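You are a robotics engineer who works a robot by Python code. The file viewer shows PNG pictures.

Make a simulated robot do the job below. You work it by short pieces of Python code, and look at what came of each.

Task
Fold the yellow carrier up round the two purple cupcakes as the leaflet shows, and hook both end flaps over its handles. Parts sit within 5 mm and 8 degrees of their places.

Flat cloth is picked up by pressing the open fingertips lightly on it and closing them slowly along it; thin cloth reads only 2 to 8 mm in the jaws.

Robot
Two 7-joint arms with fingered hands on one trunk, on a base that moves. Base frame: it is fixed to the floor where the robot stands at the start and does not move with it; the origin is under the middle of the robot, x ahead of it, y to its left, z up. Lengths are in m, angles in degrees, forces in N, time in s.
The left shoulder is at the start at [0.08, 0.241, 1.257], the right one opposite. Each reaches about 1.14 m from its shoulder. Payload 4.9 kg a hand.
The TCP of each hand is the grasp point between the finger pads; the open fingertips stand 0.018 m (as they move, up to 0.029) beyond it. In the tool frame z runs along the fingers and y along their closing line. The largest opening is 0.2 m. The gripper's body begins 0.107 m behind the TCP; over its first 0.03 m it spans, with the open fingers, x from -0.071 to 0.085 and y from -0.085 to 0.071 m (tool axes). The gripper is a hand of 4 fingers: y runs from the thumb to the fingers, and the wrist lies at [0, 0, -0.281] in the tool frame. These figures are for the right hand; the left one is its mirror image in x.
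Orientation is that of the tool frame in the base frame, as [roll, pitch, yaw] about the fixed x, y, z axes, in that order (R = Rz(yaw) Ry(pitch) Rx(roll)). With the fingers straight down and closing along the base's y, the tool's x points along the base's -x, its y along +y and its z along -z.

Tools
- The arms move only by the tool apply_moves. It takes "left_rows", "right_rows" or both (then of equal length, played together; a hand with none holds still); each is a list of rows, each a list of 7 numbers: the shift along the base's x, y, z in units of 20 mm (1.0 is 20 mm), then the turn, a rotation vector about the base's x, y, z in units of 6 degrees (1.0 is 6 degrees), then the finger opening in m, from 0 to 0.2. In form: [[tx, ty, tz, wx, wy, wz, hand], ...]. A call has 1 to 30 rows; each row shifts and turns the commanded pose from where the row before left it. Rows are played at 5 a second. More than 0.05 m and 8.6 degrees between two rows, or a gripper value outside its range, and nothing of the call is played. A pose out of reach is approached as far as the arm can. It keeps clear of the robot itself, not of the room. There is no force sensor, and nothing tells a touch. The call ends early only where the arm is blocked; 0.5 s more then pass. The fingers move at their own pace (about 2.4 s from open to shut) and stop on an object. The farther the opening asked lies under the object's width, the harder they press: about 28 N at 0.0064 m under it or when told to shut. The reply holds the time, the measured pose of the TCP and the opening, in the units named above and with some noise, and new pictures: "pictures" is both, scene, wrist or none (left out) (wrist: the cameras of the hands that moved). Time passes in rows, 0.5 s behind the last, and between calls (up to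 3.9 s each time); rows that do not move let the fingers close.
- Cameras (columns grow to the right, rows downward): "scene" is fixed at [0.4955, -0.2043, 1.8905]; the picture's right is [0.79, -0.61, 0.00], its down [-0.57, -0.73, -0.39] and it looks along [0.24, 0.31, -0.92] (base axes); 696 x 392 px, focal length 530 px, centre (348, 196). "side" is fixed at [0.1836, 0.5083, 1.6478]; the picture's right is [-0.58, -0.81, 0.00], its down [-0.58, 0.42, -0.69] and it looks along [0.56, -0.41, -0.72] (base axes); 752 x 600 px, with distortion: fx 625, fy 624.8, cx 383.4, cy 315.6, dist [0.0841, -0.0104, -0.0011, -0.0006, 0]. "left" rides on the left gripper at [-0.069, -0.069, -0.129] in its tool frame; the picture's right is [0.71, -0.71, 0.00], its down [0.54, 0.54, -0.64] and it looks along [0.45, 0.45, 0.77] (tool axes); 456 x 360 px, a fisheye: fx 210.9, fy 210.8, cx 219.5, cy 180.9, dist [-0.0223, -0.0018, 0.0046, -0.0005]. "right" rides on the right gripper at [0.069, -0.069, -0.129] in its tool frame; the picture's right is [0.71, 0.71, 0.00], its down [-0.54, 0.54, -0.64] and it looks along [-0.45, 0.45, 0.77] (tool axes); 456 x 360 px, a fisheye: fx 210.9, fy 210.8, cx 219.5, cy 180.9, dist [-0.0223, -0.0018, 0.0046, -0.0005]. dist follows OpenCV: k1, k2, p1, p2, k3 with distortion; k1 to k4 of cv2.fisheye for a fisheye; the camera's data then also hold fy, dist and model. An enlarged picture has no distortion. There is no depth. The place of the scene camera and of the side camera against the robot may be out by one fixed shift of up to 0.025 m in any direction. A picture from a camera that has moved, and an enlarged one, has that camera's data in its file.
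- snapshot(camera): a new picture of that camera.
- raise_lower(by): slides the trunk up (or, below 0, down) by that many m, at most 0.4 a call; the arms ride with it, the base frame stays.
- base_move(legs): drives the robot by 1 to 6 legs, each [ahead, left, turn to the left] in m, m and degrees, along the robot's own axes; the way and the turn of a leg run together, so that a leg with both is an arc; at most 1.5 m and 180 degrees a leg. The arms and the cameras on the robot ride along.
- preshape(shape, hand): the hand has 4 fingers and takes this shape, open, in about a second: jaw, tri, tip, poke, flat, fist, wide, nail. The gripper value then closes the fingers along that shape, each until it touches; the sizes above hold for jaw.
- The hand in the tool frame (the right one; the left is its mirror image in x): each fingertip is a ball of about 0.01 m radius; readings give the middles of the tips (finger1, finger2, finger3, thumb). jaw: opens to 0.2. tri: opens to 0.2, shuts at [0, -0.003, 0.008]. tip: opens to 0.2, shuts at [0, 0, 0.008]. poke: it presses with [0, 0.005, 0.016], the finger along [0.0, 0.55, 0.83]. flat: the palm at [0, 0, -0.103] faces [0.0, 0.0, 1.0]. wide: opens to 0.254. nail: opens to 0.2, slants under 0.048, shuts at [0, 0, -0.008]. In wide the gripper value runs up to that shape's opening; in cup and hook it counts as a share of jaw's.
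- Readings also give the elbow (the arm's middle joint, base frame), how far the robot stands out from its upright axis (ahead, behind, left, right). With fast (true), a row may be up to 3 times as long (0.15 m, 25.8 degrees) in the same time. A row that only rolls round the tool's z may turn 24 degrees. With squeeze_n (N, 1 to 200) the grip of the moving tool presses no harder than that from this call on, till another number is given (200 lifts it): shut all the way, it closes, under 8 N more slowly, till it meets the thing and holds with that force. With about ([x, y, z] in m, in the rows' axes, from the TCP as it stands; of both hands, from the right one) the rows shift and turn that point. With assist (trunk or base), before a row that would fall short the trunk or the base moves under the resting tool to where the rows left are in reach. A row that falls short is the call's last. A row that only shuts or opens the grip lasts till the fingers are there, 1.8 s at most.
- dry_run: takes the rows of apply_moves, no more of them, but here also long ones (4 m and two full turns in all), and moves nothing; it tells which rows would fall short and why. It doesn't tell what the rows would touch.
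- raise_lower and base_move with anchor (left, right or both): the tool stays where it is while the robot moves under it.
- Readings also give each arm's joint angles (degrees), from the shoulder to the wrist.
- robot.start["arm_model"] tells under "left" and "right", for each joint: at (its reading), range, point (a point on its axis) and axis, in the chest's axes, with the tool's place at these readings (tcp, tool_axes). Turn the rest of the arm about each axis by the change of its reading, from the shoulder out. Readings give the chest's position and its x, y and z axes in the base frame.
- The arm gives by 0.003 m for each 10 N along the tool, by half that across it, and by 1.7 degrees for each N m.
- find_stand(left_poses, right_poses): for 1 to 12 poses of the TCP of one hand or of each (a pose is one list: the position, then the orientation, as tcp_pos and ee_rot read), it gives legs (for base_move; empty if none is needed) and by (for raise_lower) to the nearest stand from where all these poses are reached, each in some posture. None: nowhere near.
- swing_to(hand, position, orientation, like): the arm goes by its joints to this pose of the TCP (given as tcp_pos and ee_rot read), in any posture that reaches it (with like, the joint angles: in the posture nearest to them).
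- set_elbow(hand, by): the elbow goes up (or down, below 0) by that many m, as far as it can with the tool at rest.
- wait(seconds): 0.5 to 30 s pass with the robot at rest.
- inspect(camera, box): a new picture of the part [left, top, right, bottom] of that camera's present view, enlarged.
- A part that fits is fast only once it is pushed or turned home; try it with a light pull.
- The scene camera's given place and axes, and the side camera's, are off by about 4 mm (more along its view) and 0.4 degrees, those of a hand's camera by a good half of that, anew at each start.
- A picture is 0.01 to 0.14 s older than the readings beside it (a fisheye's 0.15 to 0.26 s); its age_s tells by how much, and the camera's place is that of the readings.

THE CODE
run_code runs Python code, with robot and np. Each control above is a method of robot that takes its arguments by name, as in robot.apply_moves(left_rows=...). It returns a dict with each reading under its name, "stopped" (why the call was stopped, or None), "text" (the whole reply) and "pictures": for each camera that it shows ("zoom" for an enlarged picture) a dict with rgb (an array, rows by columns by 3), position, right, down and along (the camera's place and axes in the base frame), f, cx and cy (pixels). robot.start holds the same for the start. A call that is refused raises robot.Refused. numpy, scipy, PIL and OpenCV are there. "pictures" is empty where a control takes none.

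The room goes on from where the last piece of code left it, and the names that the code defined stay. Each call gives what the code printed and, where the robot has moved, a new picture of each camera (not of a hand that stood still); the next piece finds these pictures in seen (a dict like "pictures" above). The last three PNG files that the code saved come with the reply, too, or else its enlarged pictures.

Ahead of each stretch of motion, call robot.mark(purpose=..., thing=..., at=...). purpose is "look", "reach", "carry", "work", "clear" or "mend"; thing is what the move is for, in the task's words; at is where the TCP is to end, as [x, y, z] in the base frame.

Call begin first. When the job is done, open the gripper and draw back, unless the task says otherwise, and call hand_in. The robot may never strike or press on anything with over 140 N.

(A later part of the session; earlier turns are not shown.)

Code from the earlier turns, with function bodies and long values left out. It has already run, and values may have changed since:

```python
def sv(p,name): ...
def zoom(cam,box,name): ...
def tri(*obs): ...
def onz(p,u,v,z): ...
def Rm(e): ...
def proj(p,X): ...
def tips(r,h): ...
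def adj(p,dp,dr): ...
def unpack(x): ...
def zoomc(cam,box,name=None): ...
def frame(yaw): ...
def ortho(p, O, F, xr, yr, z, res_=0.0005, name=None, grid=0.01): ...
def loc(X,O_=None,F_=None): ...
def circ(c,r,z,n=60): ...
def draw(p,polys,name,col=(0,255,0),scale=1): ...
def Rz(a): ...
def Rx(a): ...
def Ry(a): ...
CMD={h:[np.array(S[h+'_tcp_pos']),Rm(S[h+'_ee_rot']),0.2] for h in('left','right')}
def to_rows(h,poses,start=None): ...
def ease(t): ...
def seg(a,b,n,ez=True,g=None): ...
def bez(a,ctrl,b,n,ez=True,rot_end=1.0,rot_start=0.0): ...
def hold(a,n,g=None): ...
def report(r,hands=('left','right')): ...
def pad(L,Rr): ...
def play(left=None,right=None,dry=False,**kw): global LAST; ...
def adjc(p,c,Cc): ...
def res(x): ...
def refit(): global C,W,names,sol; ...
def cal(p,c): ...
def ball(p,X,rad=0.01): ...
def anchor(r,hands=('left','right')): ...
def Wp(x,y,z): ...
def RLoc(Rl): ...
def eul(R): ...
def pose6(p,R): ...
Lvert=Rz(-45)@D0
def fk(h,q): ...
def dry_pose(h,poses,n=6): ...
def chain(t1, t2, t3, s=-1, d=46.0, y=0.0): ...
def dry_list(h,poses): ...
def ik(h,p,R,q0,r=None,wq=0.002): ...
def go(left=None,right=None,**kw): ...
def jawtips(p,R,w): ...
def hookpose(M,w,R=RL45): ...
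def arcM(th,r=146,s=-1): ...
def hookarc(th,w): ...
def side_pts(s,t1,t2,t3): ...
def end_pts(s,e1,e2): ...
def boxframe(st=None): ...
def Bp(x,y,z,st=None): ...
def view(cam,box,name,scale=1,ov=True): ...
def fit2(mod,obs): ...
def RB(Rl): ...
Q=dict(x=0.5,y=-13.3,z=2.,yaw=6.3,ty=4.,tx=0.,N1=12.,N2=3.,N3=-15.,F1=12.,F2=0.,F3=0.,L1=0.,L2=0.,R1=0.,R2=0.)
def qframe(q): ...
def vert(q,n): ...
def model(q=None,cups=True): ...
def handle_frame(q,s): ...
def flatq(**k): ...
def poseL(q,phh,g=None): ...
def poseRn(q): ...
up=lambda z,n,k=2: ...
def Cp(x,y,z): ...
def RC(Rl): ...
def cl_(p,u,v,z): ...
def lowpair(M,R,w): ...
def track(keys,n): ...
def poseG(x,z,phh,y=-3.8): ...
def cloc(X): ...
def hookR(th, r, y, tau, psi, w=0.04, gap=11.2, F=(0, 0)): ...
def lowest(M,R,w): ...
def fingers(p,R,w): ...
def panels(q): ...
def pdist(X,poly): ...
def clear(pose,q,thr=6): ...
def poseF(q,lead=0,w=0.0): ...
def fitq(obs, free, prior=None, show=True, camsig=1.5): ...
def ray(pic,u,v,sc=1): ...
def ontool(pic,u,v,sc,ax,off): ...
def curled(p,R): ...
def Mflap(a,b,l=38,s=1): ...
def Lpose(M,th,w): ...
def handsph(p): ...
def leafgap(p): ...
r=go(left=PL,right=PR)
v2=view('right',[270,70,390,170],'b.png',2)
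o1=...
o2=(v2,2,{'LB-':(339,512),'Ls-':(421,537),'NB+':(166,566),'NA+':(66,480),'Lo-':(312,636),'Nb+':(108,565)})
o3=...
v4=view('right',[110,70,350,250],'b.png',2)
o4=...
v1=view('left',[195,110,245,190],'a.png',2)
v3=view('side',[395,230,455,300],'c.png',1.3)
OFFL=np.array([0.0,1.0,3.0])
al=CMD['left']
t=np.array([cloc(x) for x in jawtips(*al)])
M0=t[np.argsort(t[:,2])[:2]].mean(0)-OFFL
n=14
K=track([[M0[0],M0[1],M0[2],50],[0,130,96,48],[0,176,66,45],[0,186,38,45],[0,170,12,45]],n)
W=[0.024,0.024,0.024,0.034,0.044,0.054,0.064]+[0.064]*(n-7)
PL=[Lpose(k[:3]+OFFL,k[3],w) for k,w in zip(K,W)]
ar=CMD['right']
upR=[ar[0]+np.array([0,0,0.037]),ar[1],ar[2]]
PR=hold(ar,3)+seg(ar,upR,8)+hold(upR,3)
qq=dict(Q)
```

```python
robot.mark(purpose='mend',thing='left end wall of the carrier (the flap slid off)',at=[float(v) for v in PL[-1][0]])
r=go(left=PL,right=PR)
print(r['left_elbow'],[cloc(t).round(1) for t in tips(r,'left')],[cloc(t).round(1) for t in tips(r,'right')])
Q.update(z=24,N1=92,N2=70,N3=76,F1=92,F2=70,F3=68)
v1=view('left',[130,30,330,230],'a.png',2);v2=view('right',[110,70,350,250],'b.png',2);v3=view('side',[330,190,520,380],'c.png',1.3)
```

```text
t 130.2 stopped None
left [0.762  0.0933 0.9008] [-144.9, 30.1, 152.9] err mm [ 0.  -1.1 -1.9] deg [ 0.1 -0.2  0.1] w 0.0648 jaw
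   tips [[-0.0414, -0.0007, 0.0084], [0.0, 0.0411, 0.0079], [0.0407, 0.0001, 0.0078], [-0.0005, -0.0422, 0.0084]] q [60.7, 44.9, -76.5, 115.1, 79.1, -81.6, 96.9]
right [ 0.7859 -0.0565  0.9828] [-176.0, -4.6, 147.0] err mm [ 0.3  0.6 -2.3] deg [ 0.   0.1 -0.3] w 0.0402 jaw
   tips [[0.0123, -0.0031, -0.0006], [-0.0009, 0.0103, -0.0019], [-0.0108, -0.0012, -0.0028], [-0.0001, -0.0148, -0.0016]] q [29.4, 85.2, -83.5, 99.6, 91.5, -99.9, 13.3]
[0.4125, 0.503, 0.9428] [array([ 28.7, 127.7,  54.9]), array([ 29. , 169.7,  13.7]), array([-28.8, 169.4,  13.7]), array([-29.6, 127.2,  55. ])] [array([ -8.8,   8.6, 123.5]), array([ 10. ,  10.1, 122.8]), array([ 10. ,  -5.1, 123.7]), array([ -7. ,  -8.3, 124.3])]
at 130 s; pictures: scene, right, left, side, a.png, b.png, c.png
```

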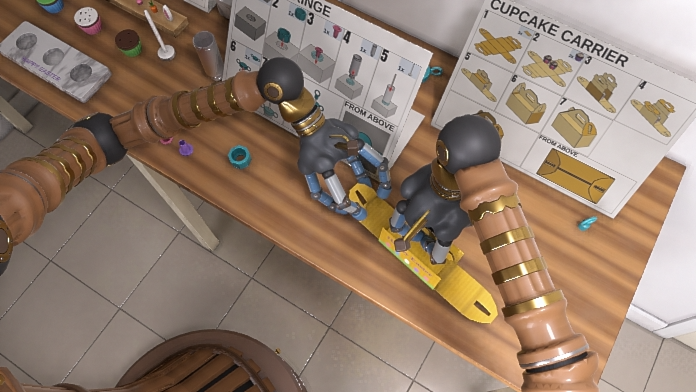

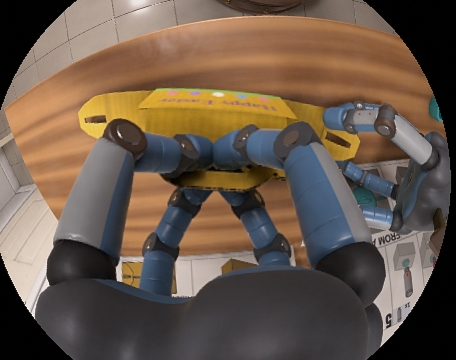

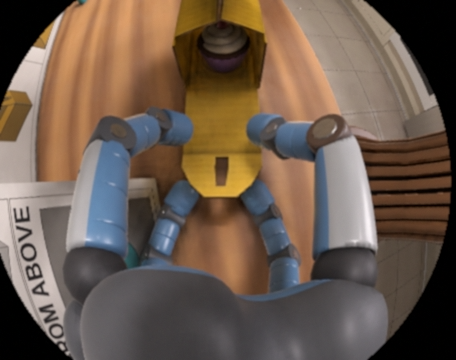

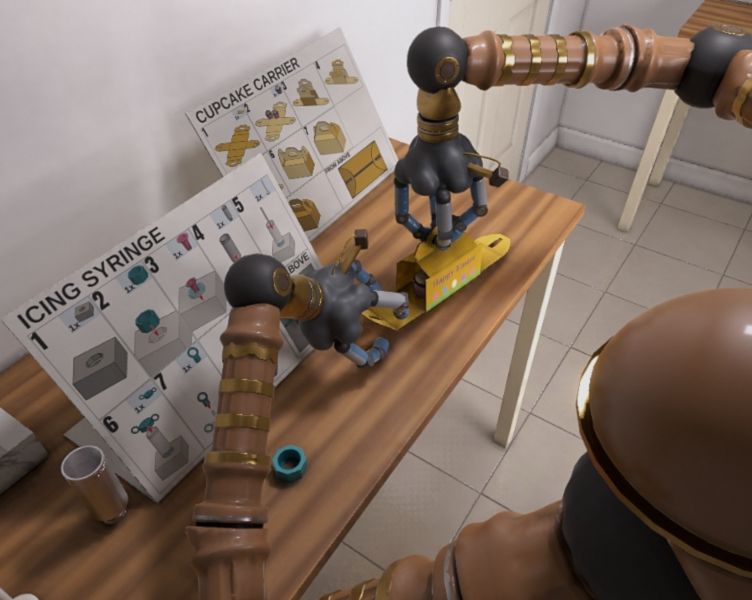

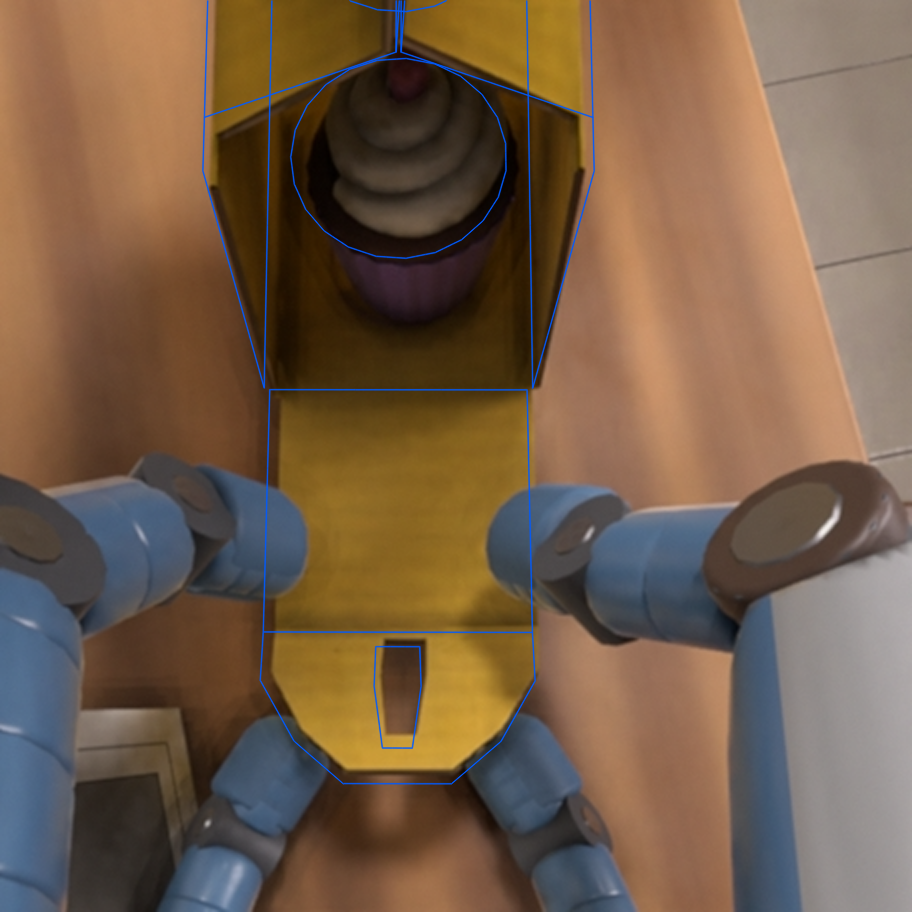

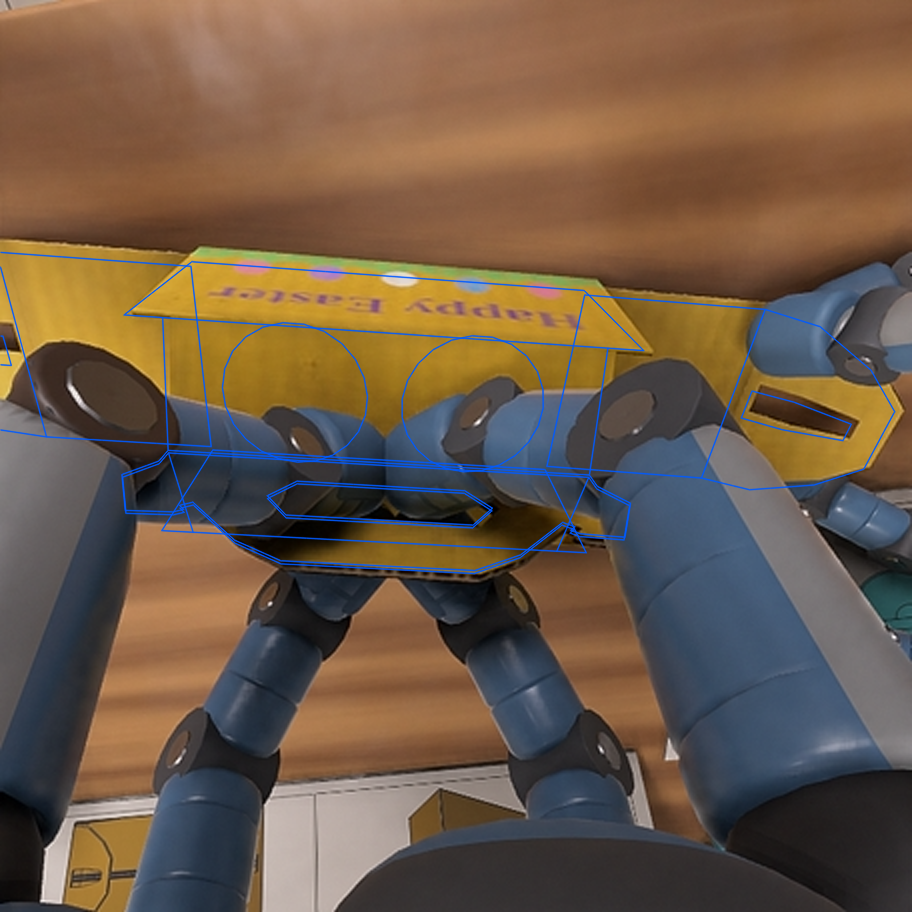

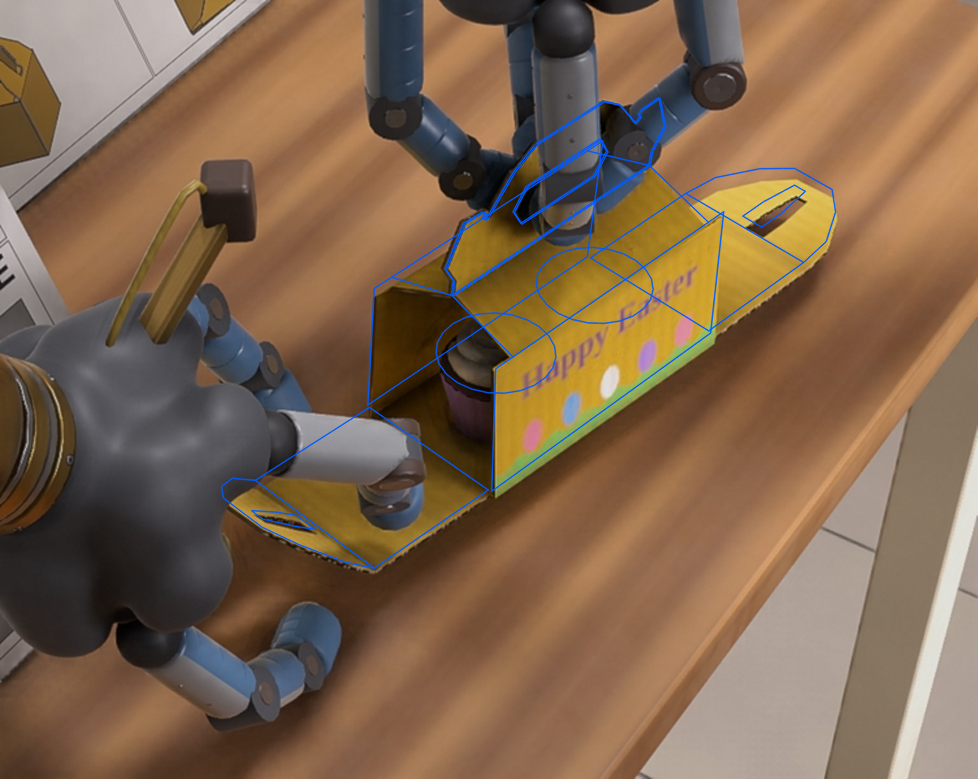

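```python
sh=fitq([(v1,2,{'NA+':(538,386),'FB+':(211,186),'NB+':(584,168),'Fb+':(219,135),'Nb+':(579,114),'Lo+':(384,639),'Lo-':(426,640),'LO+':(385,734),'LO-':(416,734),'LT+':(343,770),'LT-':(452,770),'Ls+':(272,675),'Ls-':(535,678)}),
(v2,2,{'NA-':(199,247),'NA+':(596,279),'NB-':(131,316),'NB+':(654,354),'Lo-':(761,386),'Lo+':(749,411),'LO-':(856,420),'LO+':(850,437)}),
(v3,1.3,{'NA+':(496,497),'FA+':(371,405),'FB+':(375,296),'NB+':(496,366),'NB-':(722,213),'NA-':(714,344),'NC+':(454,294),'FC+':(452,292),'LB-':(372,570)})],['x','y','z','tx','ty','yaw','N1','N2','F1','F2','L1','L2'])
print([loc(vert(Q,n)).round(1) for n in('LB+','LB-','LA+','LA-')],[loc(t).round(1) for t in tips(r,'left')])
```

```text
{'x': -22.9, 'y': -38.8, 'z': 20.8, 'yaw': -0.3, 'ty': 3.2, 'tx': 1.0, 'N1': 92.2, 'N2': 65.8, 'N3': 76, 'F1': 93.4, 'F2': 64.3, 'F3': 68, 'L1': 1.3, 'L2': 41.0, 'R1': 0, 'R2': 0.0}
  shift [-0.6  2.   2. ] res {'NA+': [0.6, 0.1], 'FB+': [0.9, -0.4], 'NB+': [-0.5, -0.1], 'Fb+': [-0.6, -0.2], 'Nb+': [0.4, 0.5], 'Lo+': [-0.2, 0.8], 'Lo-': [0.1, 0.4], 'LO+': [-0.1, 0.4], 'LO-': [-0.5, 0.4], 'LT+': [0.3, -0.2], 'LT-': [-0.3, -0.1], 'Ls+': [-0.5, -0.3], 'Ls-': [1.0, -1.2]}
  shift [ 0.7 -2.2 -1.4] res {'NA-': [-0.0, 0.6], 'NA+': [-0.5, 0.8], 'NB-': [0.3, -0.9], 'NB+': [-1.2, -0.1], 'Lo-': [-0.0, -1.0], 'Lo+': [0.1, -0.3], 'LO-': [1.2, 0.5], 'LO+': [-0.2, 0.1]}
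  shift [-0.1  0.  -0.1] res {'NA+': [-0.3, -1.0], 'FA+': [0.2, 4.2], 'FB+': [0.5, -0.4], 'NB+': [-0.8, 0.2], 'NB-': [0.2, 0.7], 'NA-': [0.3, -1.5], 'NC+': [-0.7, -0.2], 'FC+': [-0.4, 0.1], 'LB-': [1.9, 0.4]}
[array([12.5, 98. , 22. ]), array([-56.4,  98.3,  25.9]), array([12. , 31.5, 19.3]), array([-56.9,  31.9,  23.2])] [array([ 9.3, 88.2, 54.9]), array([  9.7, 130.2,  13.7]), array([-48.1, 130.1,  13.7]), array([-48.9,  87.9,  55. ])]
at 130 s; pictures: none, as the robot has not moved
```

```python
Q.update(z=0,tx=0,ty=0,N1=90.5,N2=92,N3=92,F1=90.5,F2=92,F3=92)
def Mwall(a,d=58,s=1):
    a=np.radians(a);return np.array([0,s*(70.5+d*np.cos(a)+10.8*np.sin(a)),-0.8+d*np.sin(a)-10.8*np.cos(a)])
OFFL=np.array([0.5,0.5,2.0])
fQ=qframe(Q)[1];ar=CMD['right'];al=CMD['left']
land=[ar[0]+np.array([0,0,-0.025]),ar[1],ar[2]]
down=[ar[0]+np.array([0,0,-0.039])+fQ@np.array([-0.0028,0.0005,0]),fQ@Ry(3)@fQ.T@ar[1],ar[2]]
print(cloc(down[0]))
under=Lpose(np.array([0,129,10.5])+OFFL,45,0.064)
PL=bez(al,[Lpose(np.array([0,155,10.5])+OFFL,45,0.064)[0]],under,6)+hold(under,4)
PR=hold(ar,6)+seg(ar,land,5)+seg(land,down,5)
n=13
for i in range(1,n+1):
    s=i/n;s=0.5*s+0.5*ease(s);a=20+(80-20)*s
    PL.append(Lpose(Mwall(a,58)+OFFL,45+8*s,0.064))
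    p=PL[-1];t=np.array([cloc(x) for x in jawtips(*p)]);o=np.argsort(t[:,2]);qq=dict(Q);qq.update(L1=a,L2=40)
    print(round(a),t[o[:2]].mean(0).round(0),t[o[2:]].mean(0).round(0),clear(p,qq,3),'gap %.0f'%(np.linalg.norm(np.concatenate(fingers(*p))[:,None]-curled(down[0],down[1])[None],axis=2).min()*1000-22))
```

```text
[ 2.5065  2.366  85.    ]
23 [  1. 129.  14.] [ 1. 87. 56.] finger z 5 body z 57 f0.0-Lend -2, f0.2-Lflap -1, f1.0-Lend -2, f1.2-Lflap -1 gap 41
27 [  1. 128.  17.] [ 1. 86. 60.] finger z 8 body z 60 f0.0-Lend -2, f0.2-Lflap -1, f1.0-Lend -2, f1.2-Lflap -1 gap 39
31 [  1. 126.  22.] [ 0. 85. 65.] finger z 13 body z 63 f0.0-Lend -1, f0.1-Lflap -0, f1.0-Lend -1, f1.1-Lflap -0 gap 37
36 [  1. 124.  27.] [ 0. 84. 70.] finger z 18 body z 66 f0.0-Lend -1, f0.1-Lflap 0, f1.0-Lend -1, f1.1-Lflap 0 gap 33
41 [  0. 122.  31.] [ 0. 82. 76.] finger z 22 body z 70 f0.0-Lend -1, f0.1-Lflap 1, f1.0-Lend -1, f1.1-Lflap 1 gap 29
47 [  1. 118.  36.] [ 1. 79. 81.] finger z 27 body z 73 f0.0-Lend -1, f0.0-Lflap 1, f1.0-Lend -1, f1.0-Lflap 1 gap 25
53 [  1. 115.  41.] [ 1. 76. 86.] finger z 32 body z 76 f0.0-Lend -1, f0.0-Lflap 1, f1.0-Lend -1, f1.0-Lflap 1 gap 20
59 [  0. 110.  45.] [ 0. 72. 91.] finger z 36 body z 78 f0.0-Lend -1, f0.0-Lflap 1, f1.0-Lend -1, f1.0-Lflap 1 gap 15
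64 [  0. 106.  49.] [ 0. 69. 95.] finger z 40 body z 80 f0.0-Lend -0, f0.0-Lflap 1, f1.0-Lend -0, f1.0-Lflap 1 gap 11
69 [  0. 102.  51.] [ 0. 65. 98.] finger z 42 body z 82 f0.0-Lend -0, f0.0-Lflap 2, f1.0-Lend -0, f1.0-Lflap 2 gap 6
73 [ 0. 98. 54.] [  0.  61. 101.] finger z 45 body z 83 f0.0-Lend -0, f0.0-Lflap 2, f1.0-Lend -0, f1.0-Lflap 2 gap 3
77 [ 0. 94. 55.] [  0.  58. 103.] finger z 46 body z 83 f0.0-Lend 0, f0.0-Lflap 2, f1.0-Lend 0, f1.0-Lflap 2, f2.0-Lflap 2, f3.0-Lflap 1 gap -0
80 [ 1. 92. 56.] [  1.  56. 104.] finger z 47 body z 83 f0.0-Lend 0, f0.0-Lflap 2, f1.0-Lend 0, f1.0-Lflap 2, f2.0-Lflap 1, f3.0-Lflap 0 gap -2
at 130 s; pictures: none, as the robot has not moved
```

```python
PL=bez(al,[Lpose(np.array([0,155,10.5])+OFFL,45,0.064)[0]],under,6)+hold(under,4)
n=11
for i in range(1,n+1):
    s=i/n;s=0.5*s+0.5*ease(s);a=20+(72-20)*s
    PL.append(Lpose(Mwall(a,57)+OFFL,45+10*s,0.064))
p=PL[-1];print('gap %.0f'%(np.linalg.norm(np.concatenate(fingers(*p))[:,None]-curled(down[0],down[1])[None],axis=2).min()*1000-22))
robot.mark(purpose='work',thing='left end wall of the carrier',at=[float(v) for v in PL[-1][0]])
r=go(left=PL,right=PR)
print(r['left_elbow'],[cloc(t).round(1) for t in tips(r,'left')],[cloc(t).round(1) for t in tips(r,'right')])
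Q.update(L1=72,L2=40)
v1=view('left',[130,60,330,260],'a.png',2);v2=view('right',[110,70,350,250],'b.png',2);v3=view('side',[350,200,510,360],'c.png',1.3)
```

```text
gap 6
t 134.9 stopped None
left [0.7691 0.0262 0.9382] [-134.9, 35.3, 158.2] err mm [ 0.1 -1.8 -3.9] deg [0.2 0.  0.2] w 0.0646 jaw
   tips [[-0.0414, -0.0007, 0.0084], [0.0002, 0.042, 0.008], [0.0417, -0.0004, 0.0084], [-0.0005, -0.0422, 0.0084]] q [55.4, 41.7, -73.4, 114.7, 81.0, -75.2, 97.9]
right [ 0.783  -0.0566  0.948 ] [-174.1, -6.5, 147.1] err mm [0.2 0.4 1.9] deg [-0.1 -0.3 -0. ] w 0.0406 jaw
   tips [[0.0123, -0.0031, -0.0006], [0.0002, 0.0104, -0.0033], [-0.0108, -0.0012, -0.0028], [-0.0001, -0.0148, -0.0016]] q [28.7, 82.3, -85.7, 97.5, 90.2, -99.5, 11.8]
[0.4256, 0.4752, 0.9287] [array([29.3, 62.7, 96.6]), array([29.9, 97.4, 48.1]), array([-29.4,  96.4,  48.4]), array([-29. ,  62.2,  97. ])] [array([-8.4,  8.3, 89.2]), array([ 9.8, 10.7, 89.2]), array([10.6, -5.2, 88.6]), array([-6.4, -8.6, 90. ])]
at 135 s; pictures: scene, right, left, side, a.png, b.png, c.png
```

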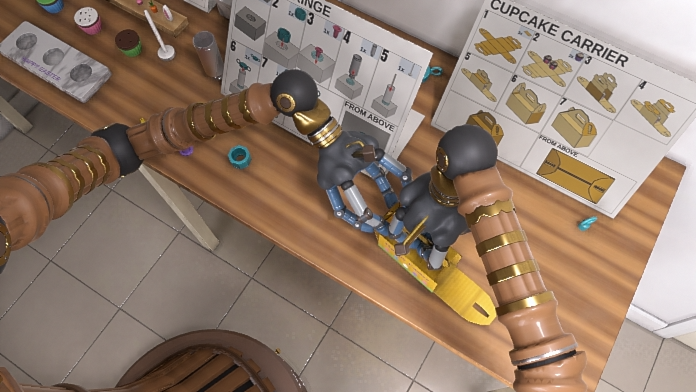

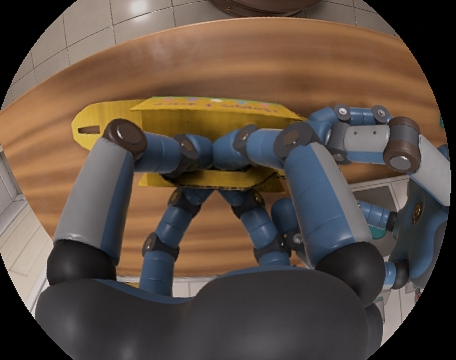

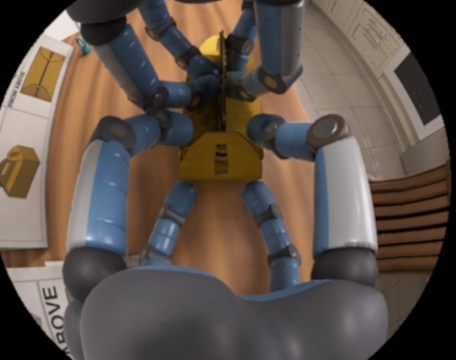

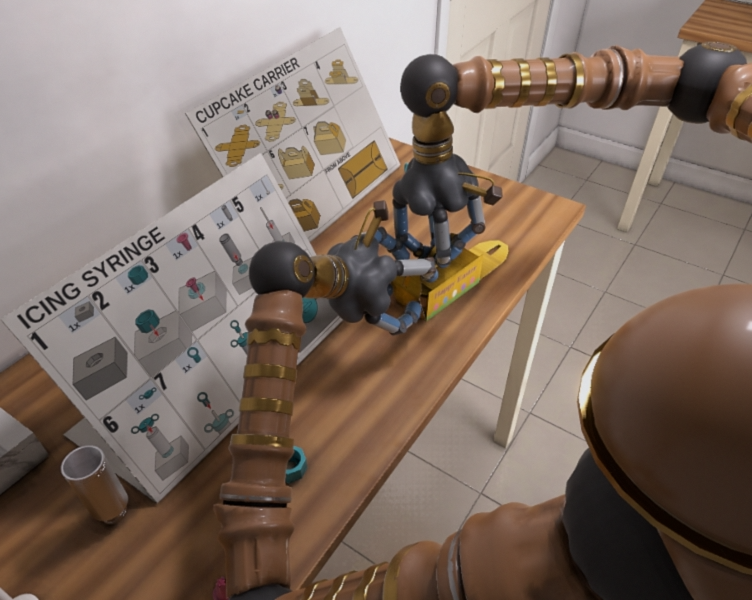

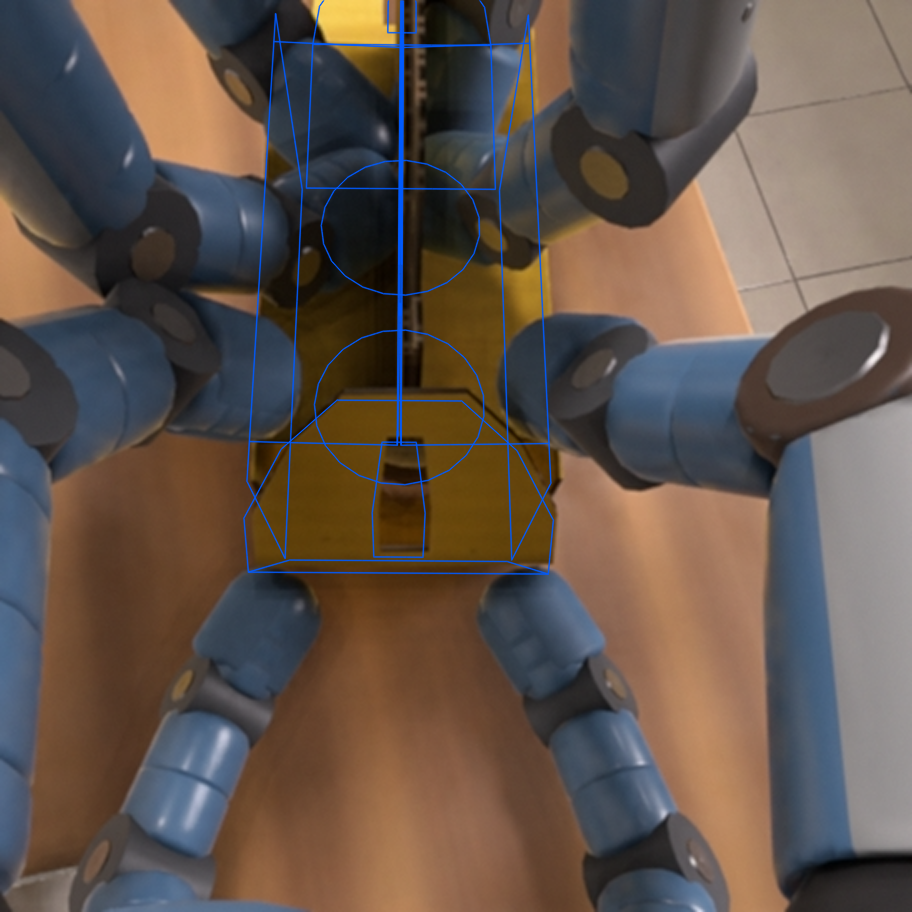

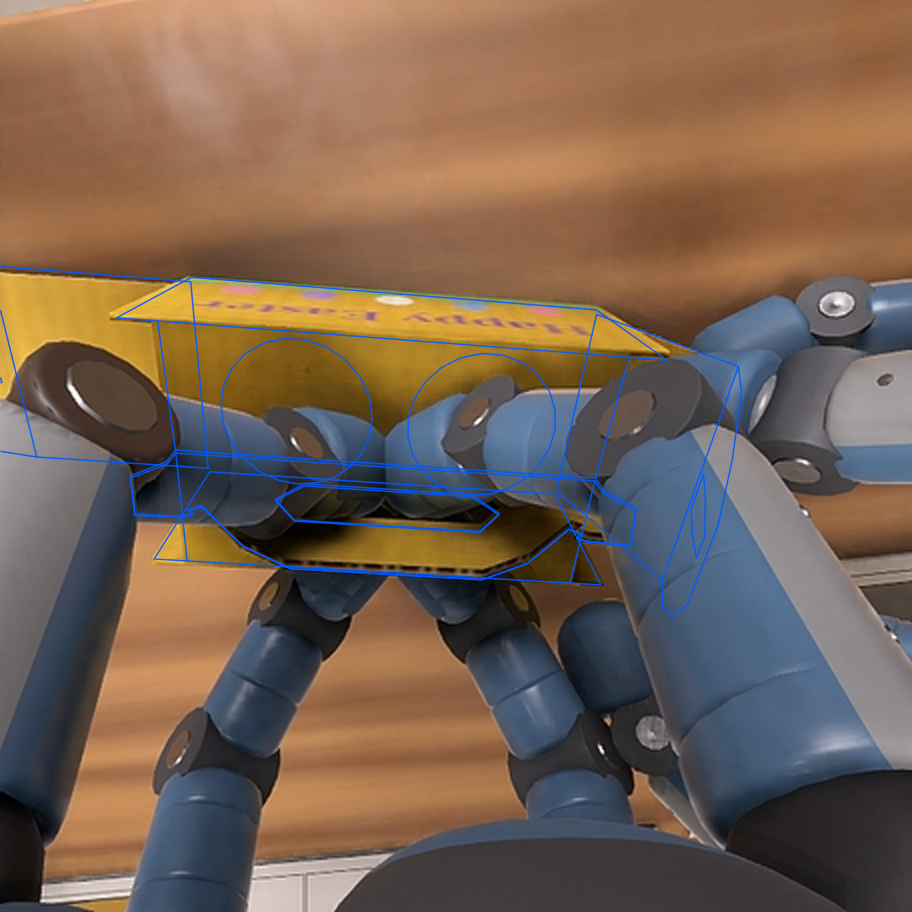

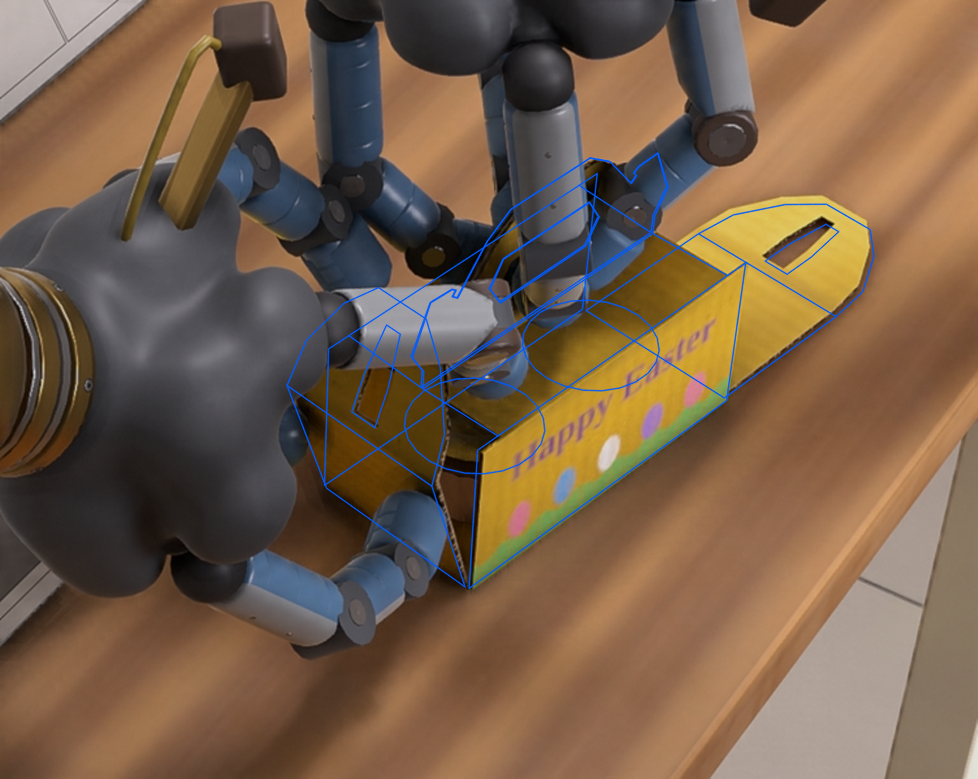

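```python
v1=view('left',[170,105,275,190],'a.png',2,ov=False);v2=view('right',[130,110,320,200],'b.png',2,ov=False);v3=view('side',[400,230,500,325],'c.png',1.3,ov=False)
```

```text
at 135 s; pictures: a.png, b.png, c.png
```

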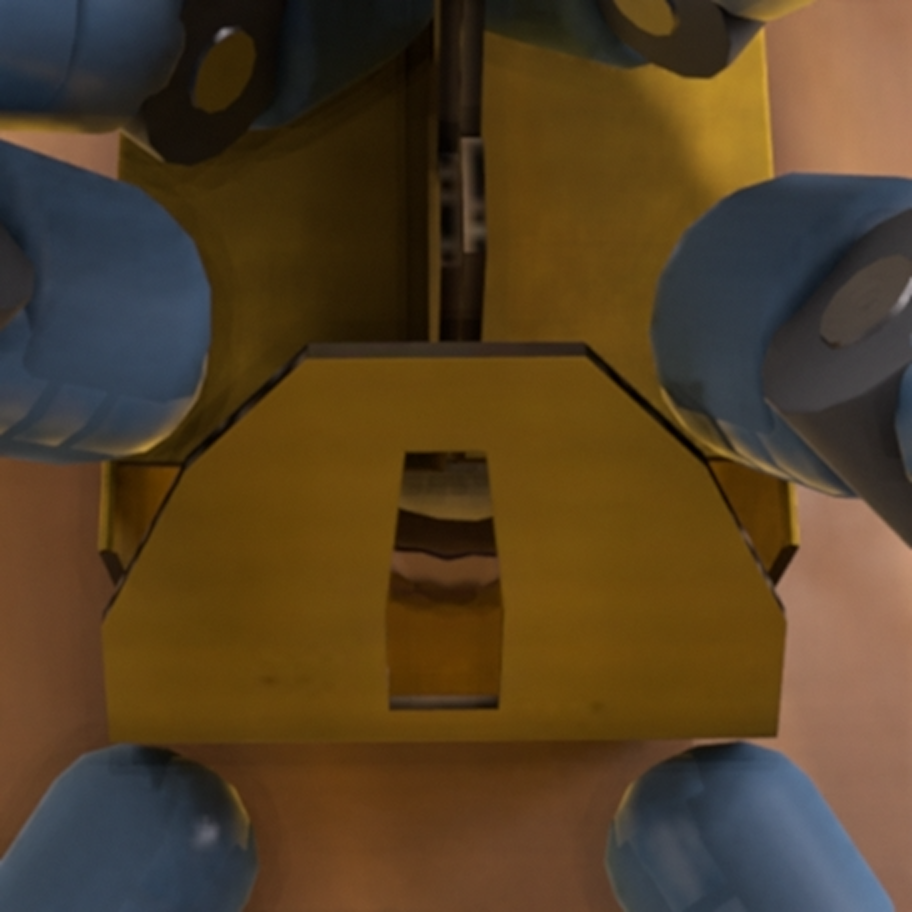

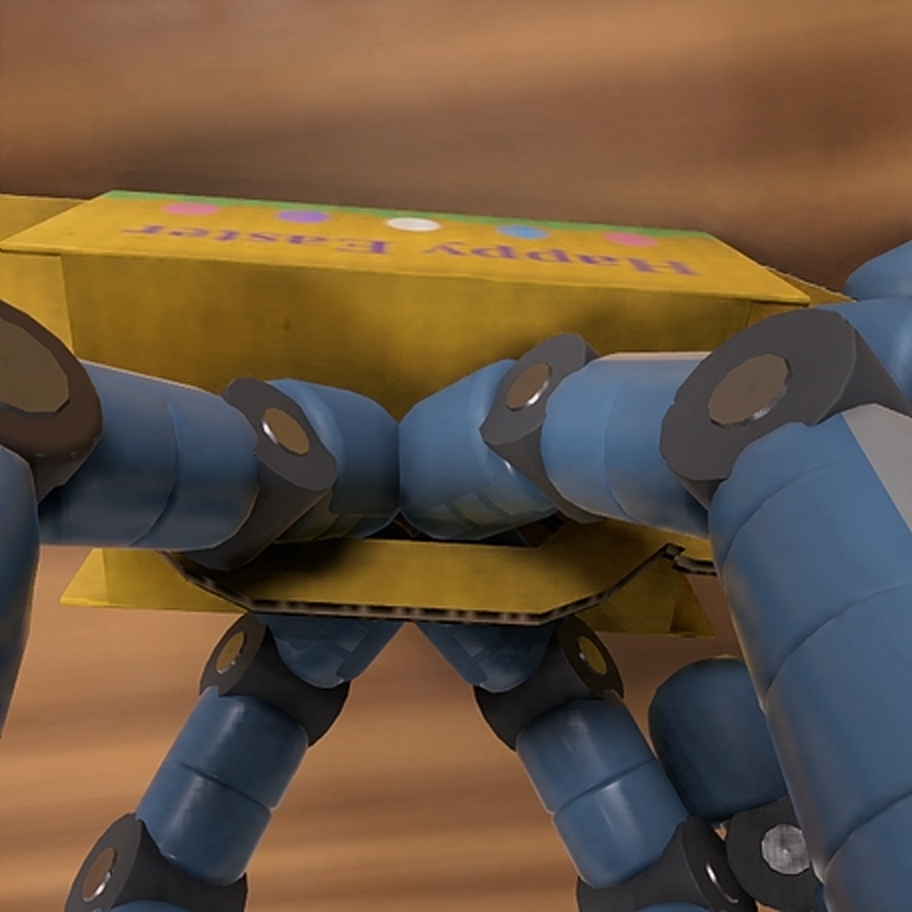

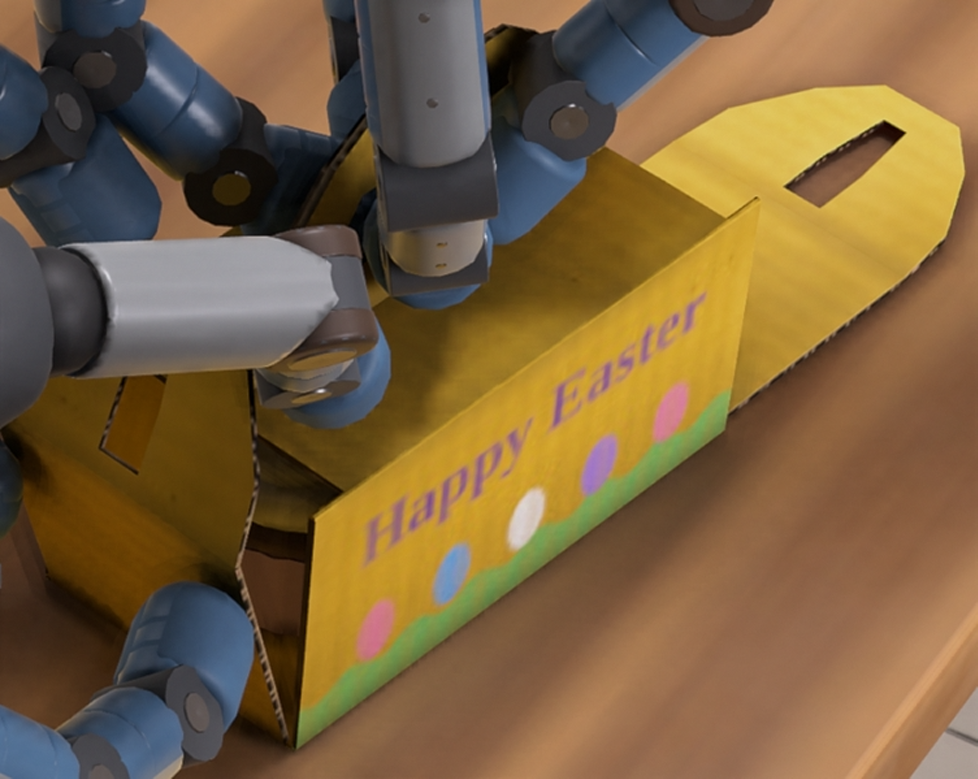

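```python
sh=fitq([(v1,2,{'LT+':(306,350),'LT-':(586,349),'LO+':(404,450),'LO-':(487,450),'Lo+':(389,704),'Lo-':(498,703),'LB+':(109,738),'LB-':(777,733),'FB+':(103,549),'NB+':(795,546),'Fb+':(108,461),'Nb+':(790,460),'NE+':(474,249),'FE+':(452,264),'Nr+':(473,139),'Fr+':(450,154)}),
(v2,2,{'NA-':(110,191),'NA+':(706,233),'NB+':(809,301),'Nb-':(62,255),'NT-':(258,603),'NT+':(536,616),'FB-':(61,603),'FB+':(714,636),'Nn+':(671,545),'Fb-':(106,605)}),
(v3,1.3,{'NA+':(297,748),'NB+':(313,517),'NB-':(757,198),'NA-':(724,430),'LB-':(239,568),'NC-':(603,148),'Lo-':(136,471),'Lo+':(101,448)})],['x','y','yaw','N1','N2','N3','F1','F2','F3','L1','L2'])
for s,k in((-1,'N'),(1,'F')):
    print(k,[np.round(v,1) for v in chain(Q[k+'1'],Q[k+'2'],Q[k+'3'],s)])
print({n:cloc(vert(Q,n)).round(1) for n in('NE+','FE+','Nr+','Fr+','Nn+','Ne+','Fe+','LT+','LO+','LB+')})
```

```text
{'x': -23.4, 'y': -39.0, 'z': 0, 'yaw': 0.2, 'ty': 0, 'tx': 0, 'N1': 89.8, 'N2': 91.2, 'N3': 92.8, 'F1': 90.7, 'F2': 92.6, 'F3': 92.1, 'L1': 73.3, 'L2': 37.3, 'R1': 0, 'R2': 0.0}
  shift [ 0.1  0.1 -0.6] res {'LT+': [0.1, 0.3], 'LT-': [0.3, 0.3], 'LO+': [0.3, -0.3], 'LO-': [-0.1, -0.3], 'Lo+': [-0.1, -0.2], 'Lo-': [0.1, -0.2], 'LB+': [-0.4, -0.0], 'LB-': [0.4, 0.3], 'FB+': [-0.1, -0.1], 'NB+': [-0.3, 0.0], 'Fb+': [-0.2, -0.3], 'Nb+': [-0.3, -0.3], 'NE+': [0.1, 0.3], 'FE+': [-0.0, -0.3], 'Nr+': [0.1, 0.7], 'Fr+': [0.0, 0.2]}
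  shift [-0.1  0.1 -1.9] res {'NA-': [0.7, 0.2], 'NA+': [-0.6, 0.1], 'NB+': [0.0, 0.0], 'Nb-': [-0.3, -0.8], 'NT-': [-0.5, -0.1], 'NT+': [0.8, 0.1], 'FB-': [-0.1, -0.1], 'FB+': [0.0, -0.2], 'Nn+': [-0.2, 0.3], 'Fb-': [0.6, -0.0]}
  shift [-0.  -0.2  0.1] res {'NA+': [-0.4, -0.1], 'NB+': [-0.0, 0.0], 'NB-': [0.3, 0.1], 'NA-': [-0.2, -0.4], 'LB-': [-0.1, 0.6], 'NC-': [-0.3, -0.3], 'Lo-': [1.0, 0.5], 'Lo+': [0.1, -0.2]}
N [array([-36. ,   0. ,  -0.8]), array([-36.3,   0. ,  65.7]), array([-1.3,  0. , 65.1]), array([ -2.8,   0. , 111.1]), np.float64(88.2)]
F [array([36. ,  0. , -0.8]), array([35.2,  0. , 65.7]), array([ 0.3,  0. , 63.7]), array([ -0.7,   0. , 109.7]), np.float64(91.2)]
{'NE+': array([ -2.5,  58. , 102.6]), 'FE+': array([ -0.5,  58. , 101.2]), 'Nr+': array([ -2.5,  47.5, 102.1]), 'Fr+': array([ -0.5,  47.5, 100.7]), 'Nn+': array([-2.3, 44.5, 96.6]), 'Ne+': array([-1.9, 66. , 83.1]), 'Fe+': array([-0.1, 66. , 81.7]), 'LT+': array([ 11. ,  71.7, 110.6]), 'LO+': array([  3.2,  75.2, 101.3]), 'LB+': array([34.5, 89.6, 62.9])}
at 135 s; pictures: none, as the robot has not moved
```

```python
OFFL=np.array([0,1.5,3.3])
def uppair(U,R,w):
    t=jawtips(np.zeros(3),R,w);return [U-t[np.argsort(t[:,2])[2:]].mean(0),R,w]
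def LposeU(U,th,w): return uppair(Cp(*U),RC(Rx(-th)@Lvert),w)
al=CMD['left'];c0=cloc(al[0]);print(c0)
# path of the TCP (y,z,tilt)
def tc(p): return cloc(p[0])
k1=tc(Lpose(np.array([0,120,44])+OFFL,53,0.064));k2=tc(Lpose(np.array([0,160,53])+OFFL,50,0.064))
k3=tc(LposeU(np.array([0,149,62])+OFFL,50,0.024));k4=tc(LposeU(np.array([0,136,41])+OFFL,50,0.024))
ks=[[c0[0],c0[1],c0[2],55],[*k1,53],[*k2,50],[*k3,50],[*k4,50]]
n=13;K=track(ks,n)
PL=[]
for k in K:
    PL.append([Cp(*k[:3]),RC(Rx(-k[3])@Lvert),0.064])
i0=next(i for i,k in enumerate(K) if k[1]>k2[1]-3)
for j,w in enumerate((0.052,0.038,0.024)): PL[i0+j][2]=w
for p in PL[i0+3:]: p[2]=0.024
ks=[[0,136,41],[0,121,40.5],Mwall(60,60),Mwall(75,59),Mwall(91,58)]
for k in track(ks,11): PL.append(LposeU(k+OFFL,50,0.024))
for i,p in enumerate(PL):
    t=np.array([cloc(x) for x in jawtips(*p)])-OFFL;o=np.argsort(t[:,2]);qq=dict(Q);qq.update(L1=48,L2=38)
    pa=[p[0]-qframe(Q)[1]@OFFL/1000,p[1],p[2]]
    print(i,p[2],t[o[:2]].mean(0).round(0),t[o[2:]].mean(0).round(0),clear(pa,qq,4) if 3<i<16 else '','leaf %.0f'%leafgap(p))
```

```text
[ 1.8259 88.5927 80.989 ]
0 0.064 [  1. 103.  47.] [ 1. 69. 95.]  leaf 37
1 0.064 [  0. 111.  45.] [ 0. 76. 93.]  leaf 35
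2 0.064 [  0. 119.  44.] [ 0. 83. 91.]  leaf 34
3 0.064 [  0. 128.  45.] [ 0. 92. 92.]  leaf 34
4 0.064 [  0. 139.  48.] [  0. 102.  94.] finger z 39 body z 79  leaf 34
5 0.064 [  0. 149.  51.] [ -0. 111.  97.] finger z 42 body z 84 f2.0-Lflap 3, f3.0-Lflap 3 leaf 34
6 0.052 [  0. 156.  56.] [ -0. 123.  95.] finger z 47 body z 86 f2.0-Lflap -2, f3.0-Lflap -2 leaf 35
7 0.038 [  0. 161.  56.] [  0. 135.  87.] finger z 47 body z 82  leaf 35
8 0.024 [ -0. 166.  48.] [ -0. 146.  72.] finger z 39 body z 71  leaf 31
9 0.024 [ -0. 169.  38.] [ -0. 149.  62.] finger z 29 body z 60  leaf 25
10 0.024 [ -0. 167.  30.] [ -0. 147.  54.] finger z 21 body z 52  leaf 22
11 0.024 [ -0. 162.  23.] [ -0. 142.  47.] finger z 14 body z 46  leaf 20
12 0.024 [ -0. 156.  17.] [ -0. 136.  41.] finger z 8 body z 40  leaf 18
13 0.024 [ -0. 152.  17.] [ -0. 132.  41.] finger z 8 body z 40  leaf 18
14 0.024 [  0. 148.  17.] [ -0. 128.  41.] finger z 8 body z 39 f2.1-Lend 4, f2.1-Lflap 4, f3.1-Lend 4, f3.1-Lflap 4 leaf 19
15 0.024 [  0. 143.  17.] [ -0. 123.  41.] finger z 8 body z 39 f2.2-Lend -1, f2.2-Lflap -1, f3.2-Lend -1, f3.2-Lflap -1 leaf 20
16 0.024 [ -0. 137.  18.] [ -0. 117.  42.]  leaf 21
17 0.024 [ -0. 131.  21.] [ -0. 111.  45.]  leaf 24
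18 0.024 [ -0. 125.  25.] [ -0. 105.  49.]  leaf 27
19 0.024 [ -0. 119.  28.] [-0. 99. 52.]  leaf 30
20 0.024 [ -0. 113.  30.] [-0. 93. 54.]  leaf 32
21 0.024 [ -0. 108.  32.] [-0. 88. 56.]  leaf 33
22 0.024 [ -0. 104.  33.] [-0. 84. 57.]  leaf 34
23 0.024 [ -0. 100.  34.] [-0. 80. 57.]  leaf 35
at 135 s; pictures: none, as the robot has not moved
```

```python
k1=tc(Lpose(np.array([0,120,45])+OFFL,53,0.064));k2=tc(Lpose(np.array([0,170,56])+OFFL,50,0.064))
k3=tc(LposeU(np.array([0,158,66])+OFFL,50,0.024));k4=tc(LposeU(np.array([0,138,41])+OFFL,50,0.024))
ks=[[c0[0],c0[1],c0[2],55],[*k1,53],[*k2,50],[*k3,50],[*k4,50]]
n=13;K=track(ks,n)
PL=[[Cp(*k[:3]),RC(Rx(-k[3])@Lvert),0.064] for k in K]
i0=next(i for i,k in enumerate(K) if k[1]>k2[1]-1)
for j,w in enumerate((0.052,0.038,0.024)): PL[i0+j][2]=w
for p in PL[i0+3:]: p[2]=0.024
for k in track([[0,138,41],[0,121,40.5],Mwall(60,60),Mwall(75,59),Mwall(91,58)],11): PL.append(LposeU(k+OFFL,50,0.024))
bad=False
for i,p in enumerate(PL[:14]):
    t=np.array([cloc(x) for x in jawtips(*p)])-OFFL;o=np.argsort(t[:,2]);qq=dict(Q);qq.update(L1=48,L2=38)
    pa=[p[0]-qframe(Q)[1]@OFFL/1000,p[1],p[2]];c=clear(pa,qq,5)
    print(i,p[2],t[o[:2]].mean(0).round(0),t[o[2:]].mean(0).round(0),c if i>3 else '','leaf %.0f'%leafgap(p))
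    if i0<=i<=i0+4 and 'Lflap' in c: bad=True
ar=CMD['right'];br=[ar[0]+qframe(Q)[1]@np.array([0.0013,0,-0.002]),ar[1],ar[2]]
PR=hold(ar,10)+seg(ar,br,3)
if not bad:
    robot.mark(purpose='work',thing='left end wall and its flap',at=[float(v) for v in PL[-1][0]])
    r=go(left=PL,right=PR)
    print(r['left_elbow'],[cloc(t).round(1) for t in tips(r,'left')],[cloc(t).round(1) for t in tips(r,'right')])
    Q.update(L1=90,L2=35)
    v1=view('left',[160,60,290,190],'a.png',2,ov=False);v2=view('right',[230,110,340,220],'b.png',2,ov=False);v3=view('side',[385,225,485,325],'c.png',1.3)
```

```text
0 0.064 [  1. 104.  47.] [ 1. 70. 95.]  leaf 37
1 0.064 [  0. 112.  45.] [ 0. 77. 93.]  leaf 36
2 0.064 [  0. 122.  45.] [ 0. 86. 92.]  leaf 34
3 0.064 [ -0. 132.  47.] [-0. 96. 93.]  leaf 34
4 0.064 [ -0. 144.  50.] [ -0. 107.  96.] finger z 41 body z 81 f2.0-Lflap 5, f3.0-Lflap 5 leaf 34
5 0.064 [ -0. 156.  53.] [ -0. 118.  99.] finger z 44 body z 86 f2.0-Lflap 3, f3.0-Lflap 3 leaf 34
6 0.064 [ -0. 166.  56.] [ -0. 128. 101.] finger z 47 body z 89  leaf 33
7 0.052 [  0. 173.  56.] [  0. 140.  95.] finger z 47 body z 87  leaf 32
8 0.038 [ -0. 178.  48.] [  0. 152.  79.] finger z 39 body z 74  leaf 28
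9 0.024 [  0. 178.  40.] [ -0. 158.  64.] finger z 31 body z 63  leaf 25
10 0.024 [  0. 174.  31.] [  0. 154.  55.] finger z 22 body z 54  leaf 21
11 0.024 [  0. 167.  23.] [ -0. 147.  47.] finger z 14 body z 46  leaf 19
12 0.024 [  0. 158.  17.] [ -0. 138.  41.] finger z 8 body z 40  leaf 18
13 0.024 [ -0. 154.  17.] [ -0. 134.  41.] finger z 8 body z 40  leaf 18
t 140.1 stopped None
left [0.7652 0.037  0.9108] [-139.6, 32.9, 156.0] err mm [-0.6  0.1 -4.2] deg [-0.3  0.   0.1] w 0.024 jaw
   tips [[-0.0217, 0.0008, 0.0069], [-0.0002, 0.0214, 0.0085], [0.0215, 0.0001, 0.0076], [0.0003, -0.0202, 0.0085]] q [56.3, 42.1, -75.6, 114.9, 77.6, -77.1, 98.8]
right [ 0.783  -0.0567  0.9456] [-174.1, -6.5, 147.1] err mm [-1.1  0.1  1.5] deg [-0.1 -0.3 -0. ] w 0.0406 jaw
   tips [[0.0123, -0.0031, -0.0006], [0.0002, 0.0104, -0.0033], [-0.01, -0.0012, -0.0022], [-0.0001, -0.0148, -0.0016]] q [28.7, 82.1, -85.8, 97.4, 90.1, -99.4, 11.6]
[0.4203, 0.4739, 0.9297] [array([15.4, 83.3, 56.7]), array([ 14.7, 101.1,  32.8]), array([-15.7, 101.9,  33.1]), array([-15. ,  82.5,  55.1])] [array([-7.8,  8.5, 86.8]), array([10.4, 10.7, 86.8]), array([10.3, -4.7, 85.7]), array([-6. , -8.5, 87.6])]
at 140 s; pictures: scene, left, side, a.png, b.png, c.png
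```

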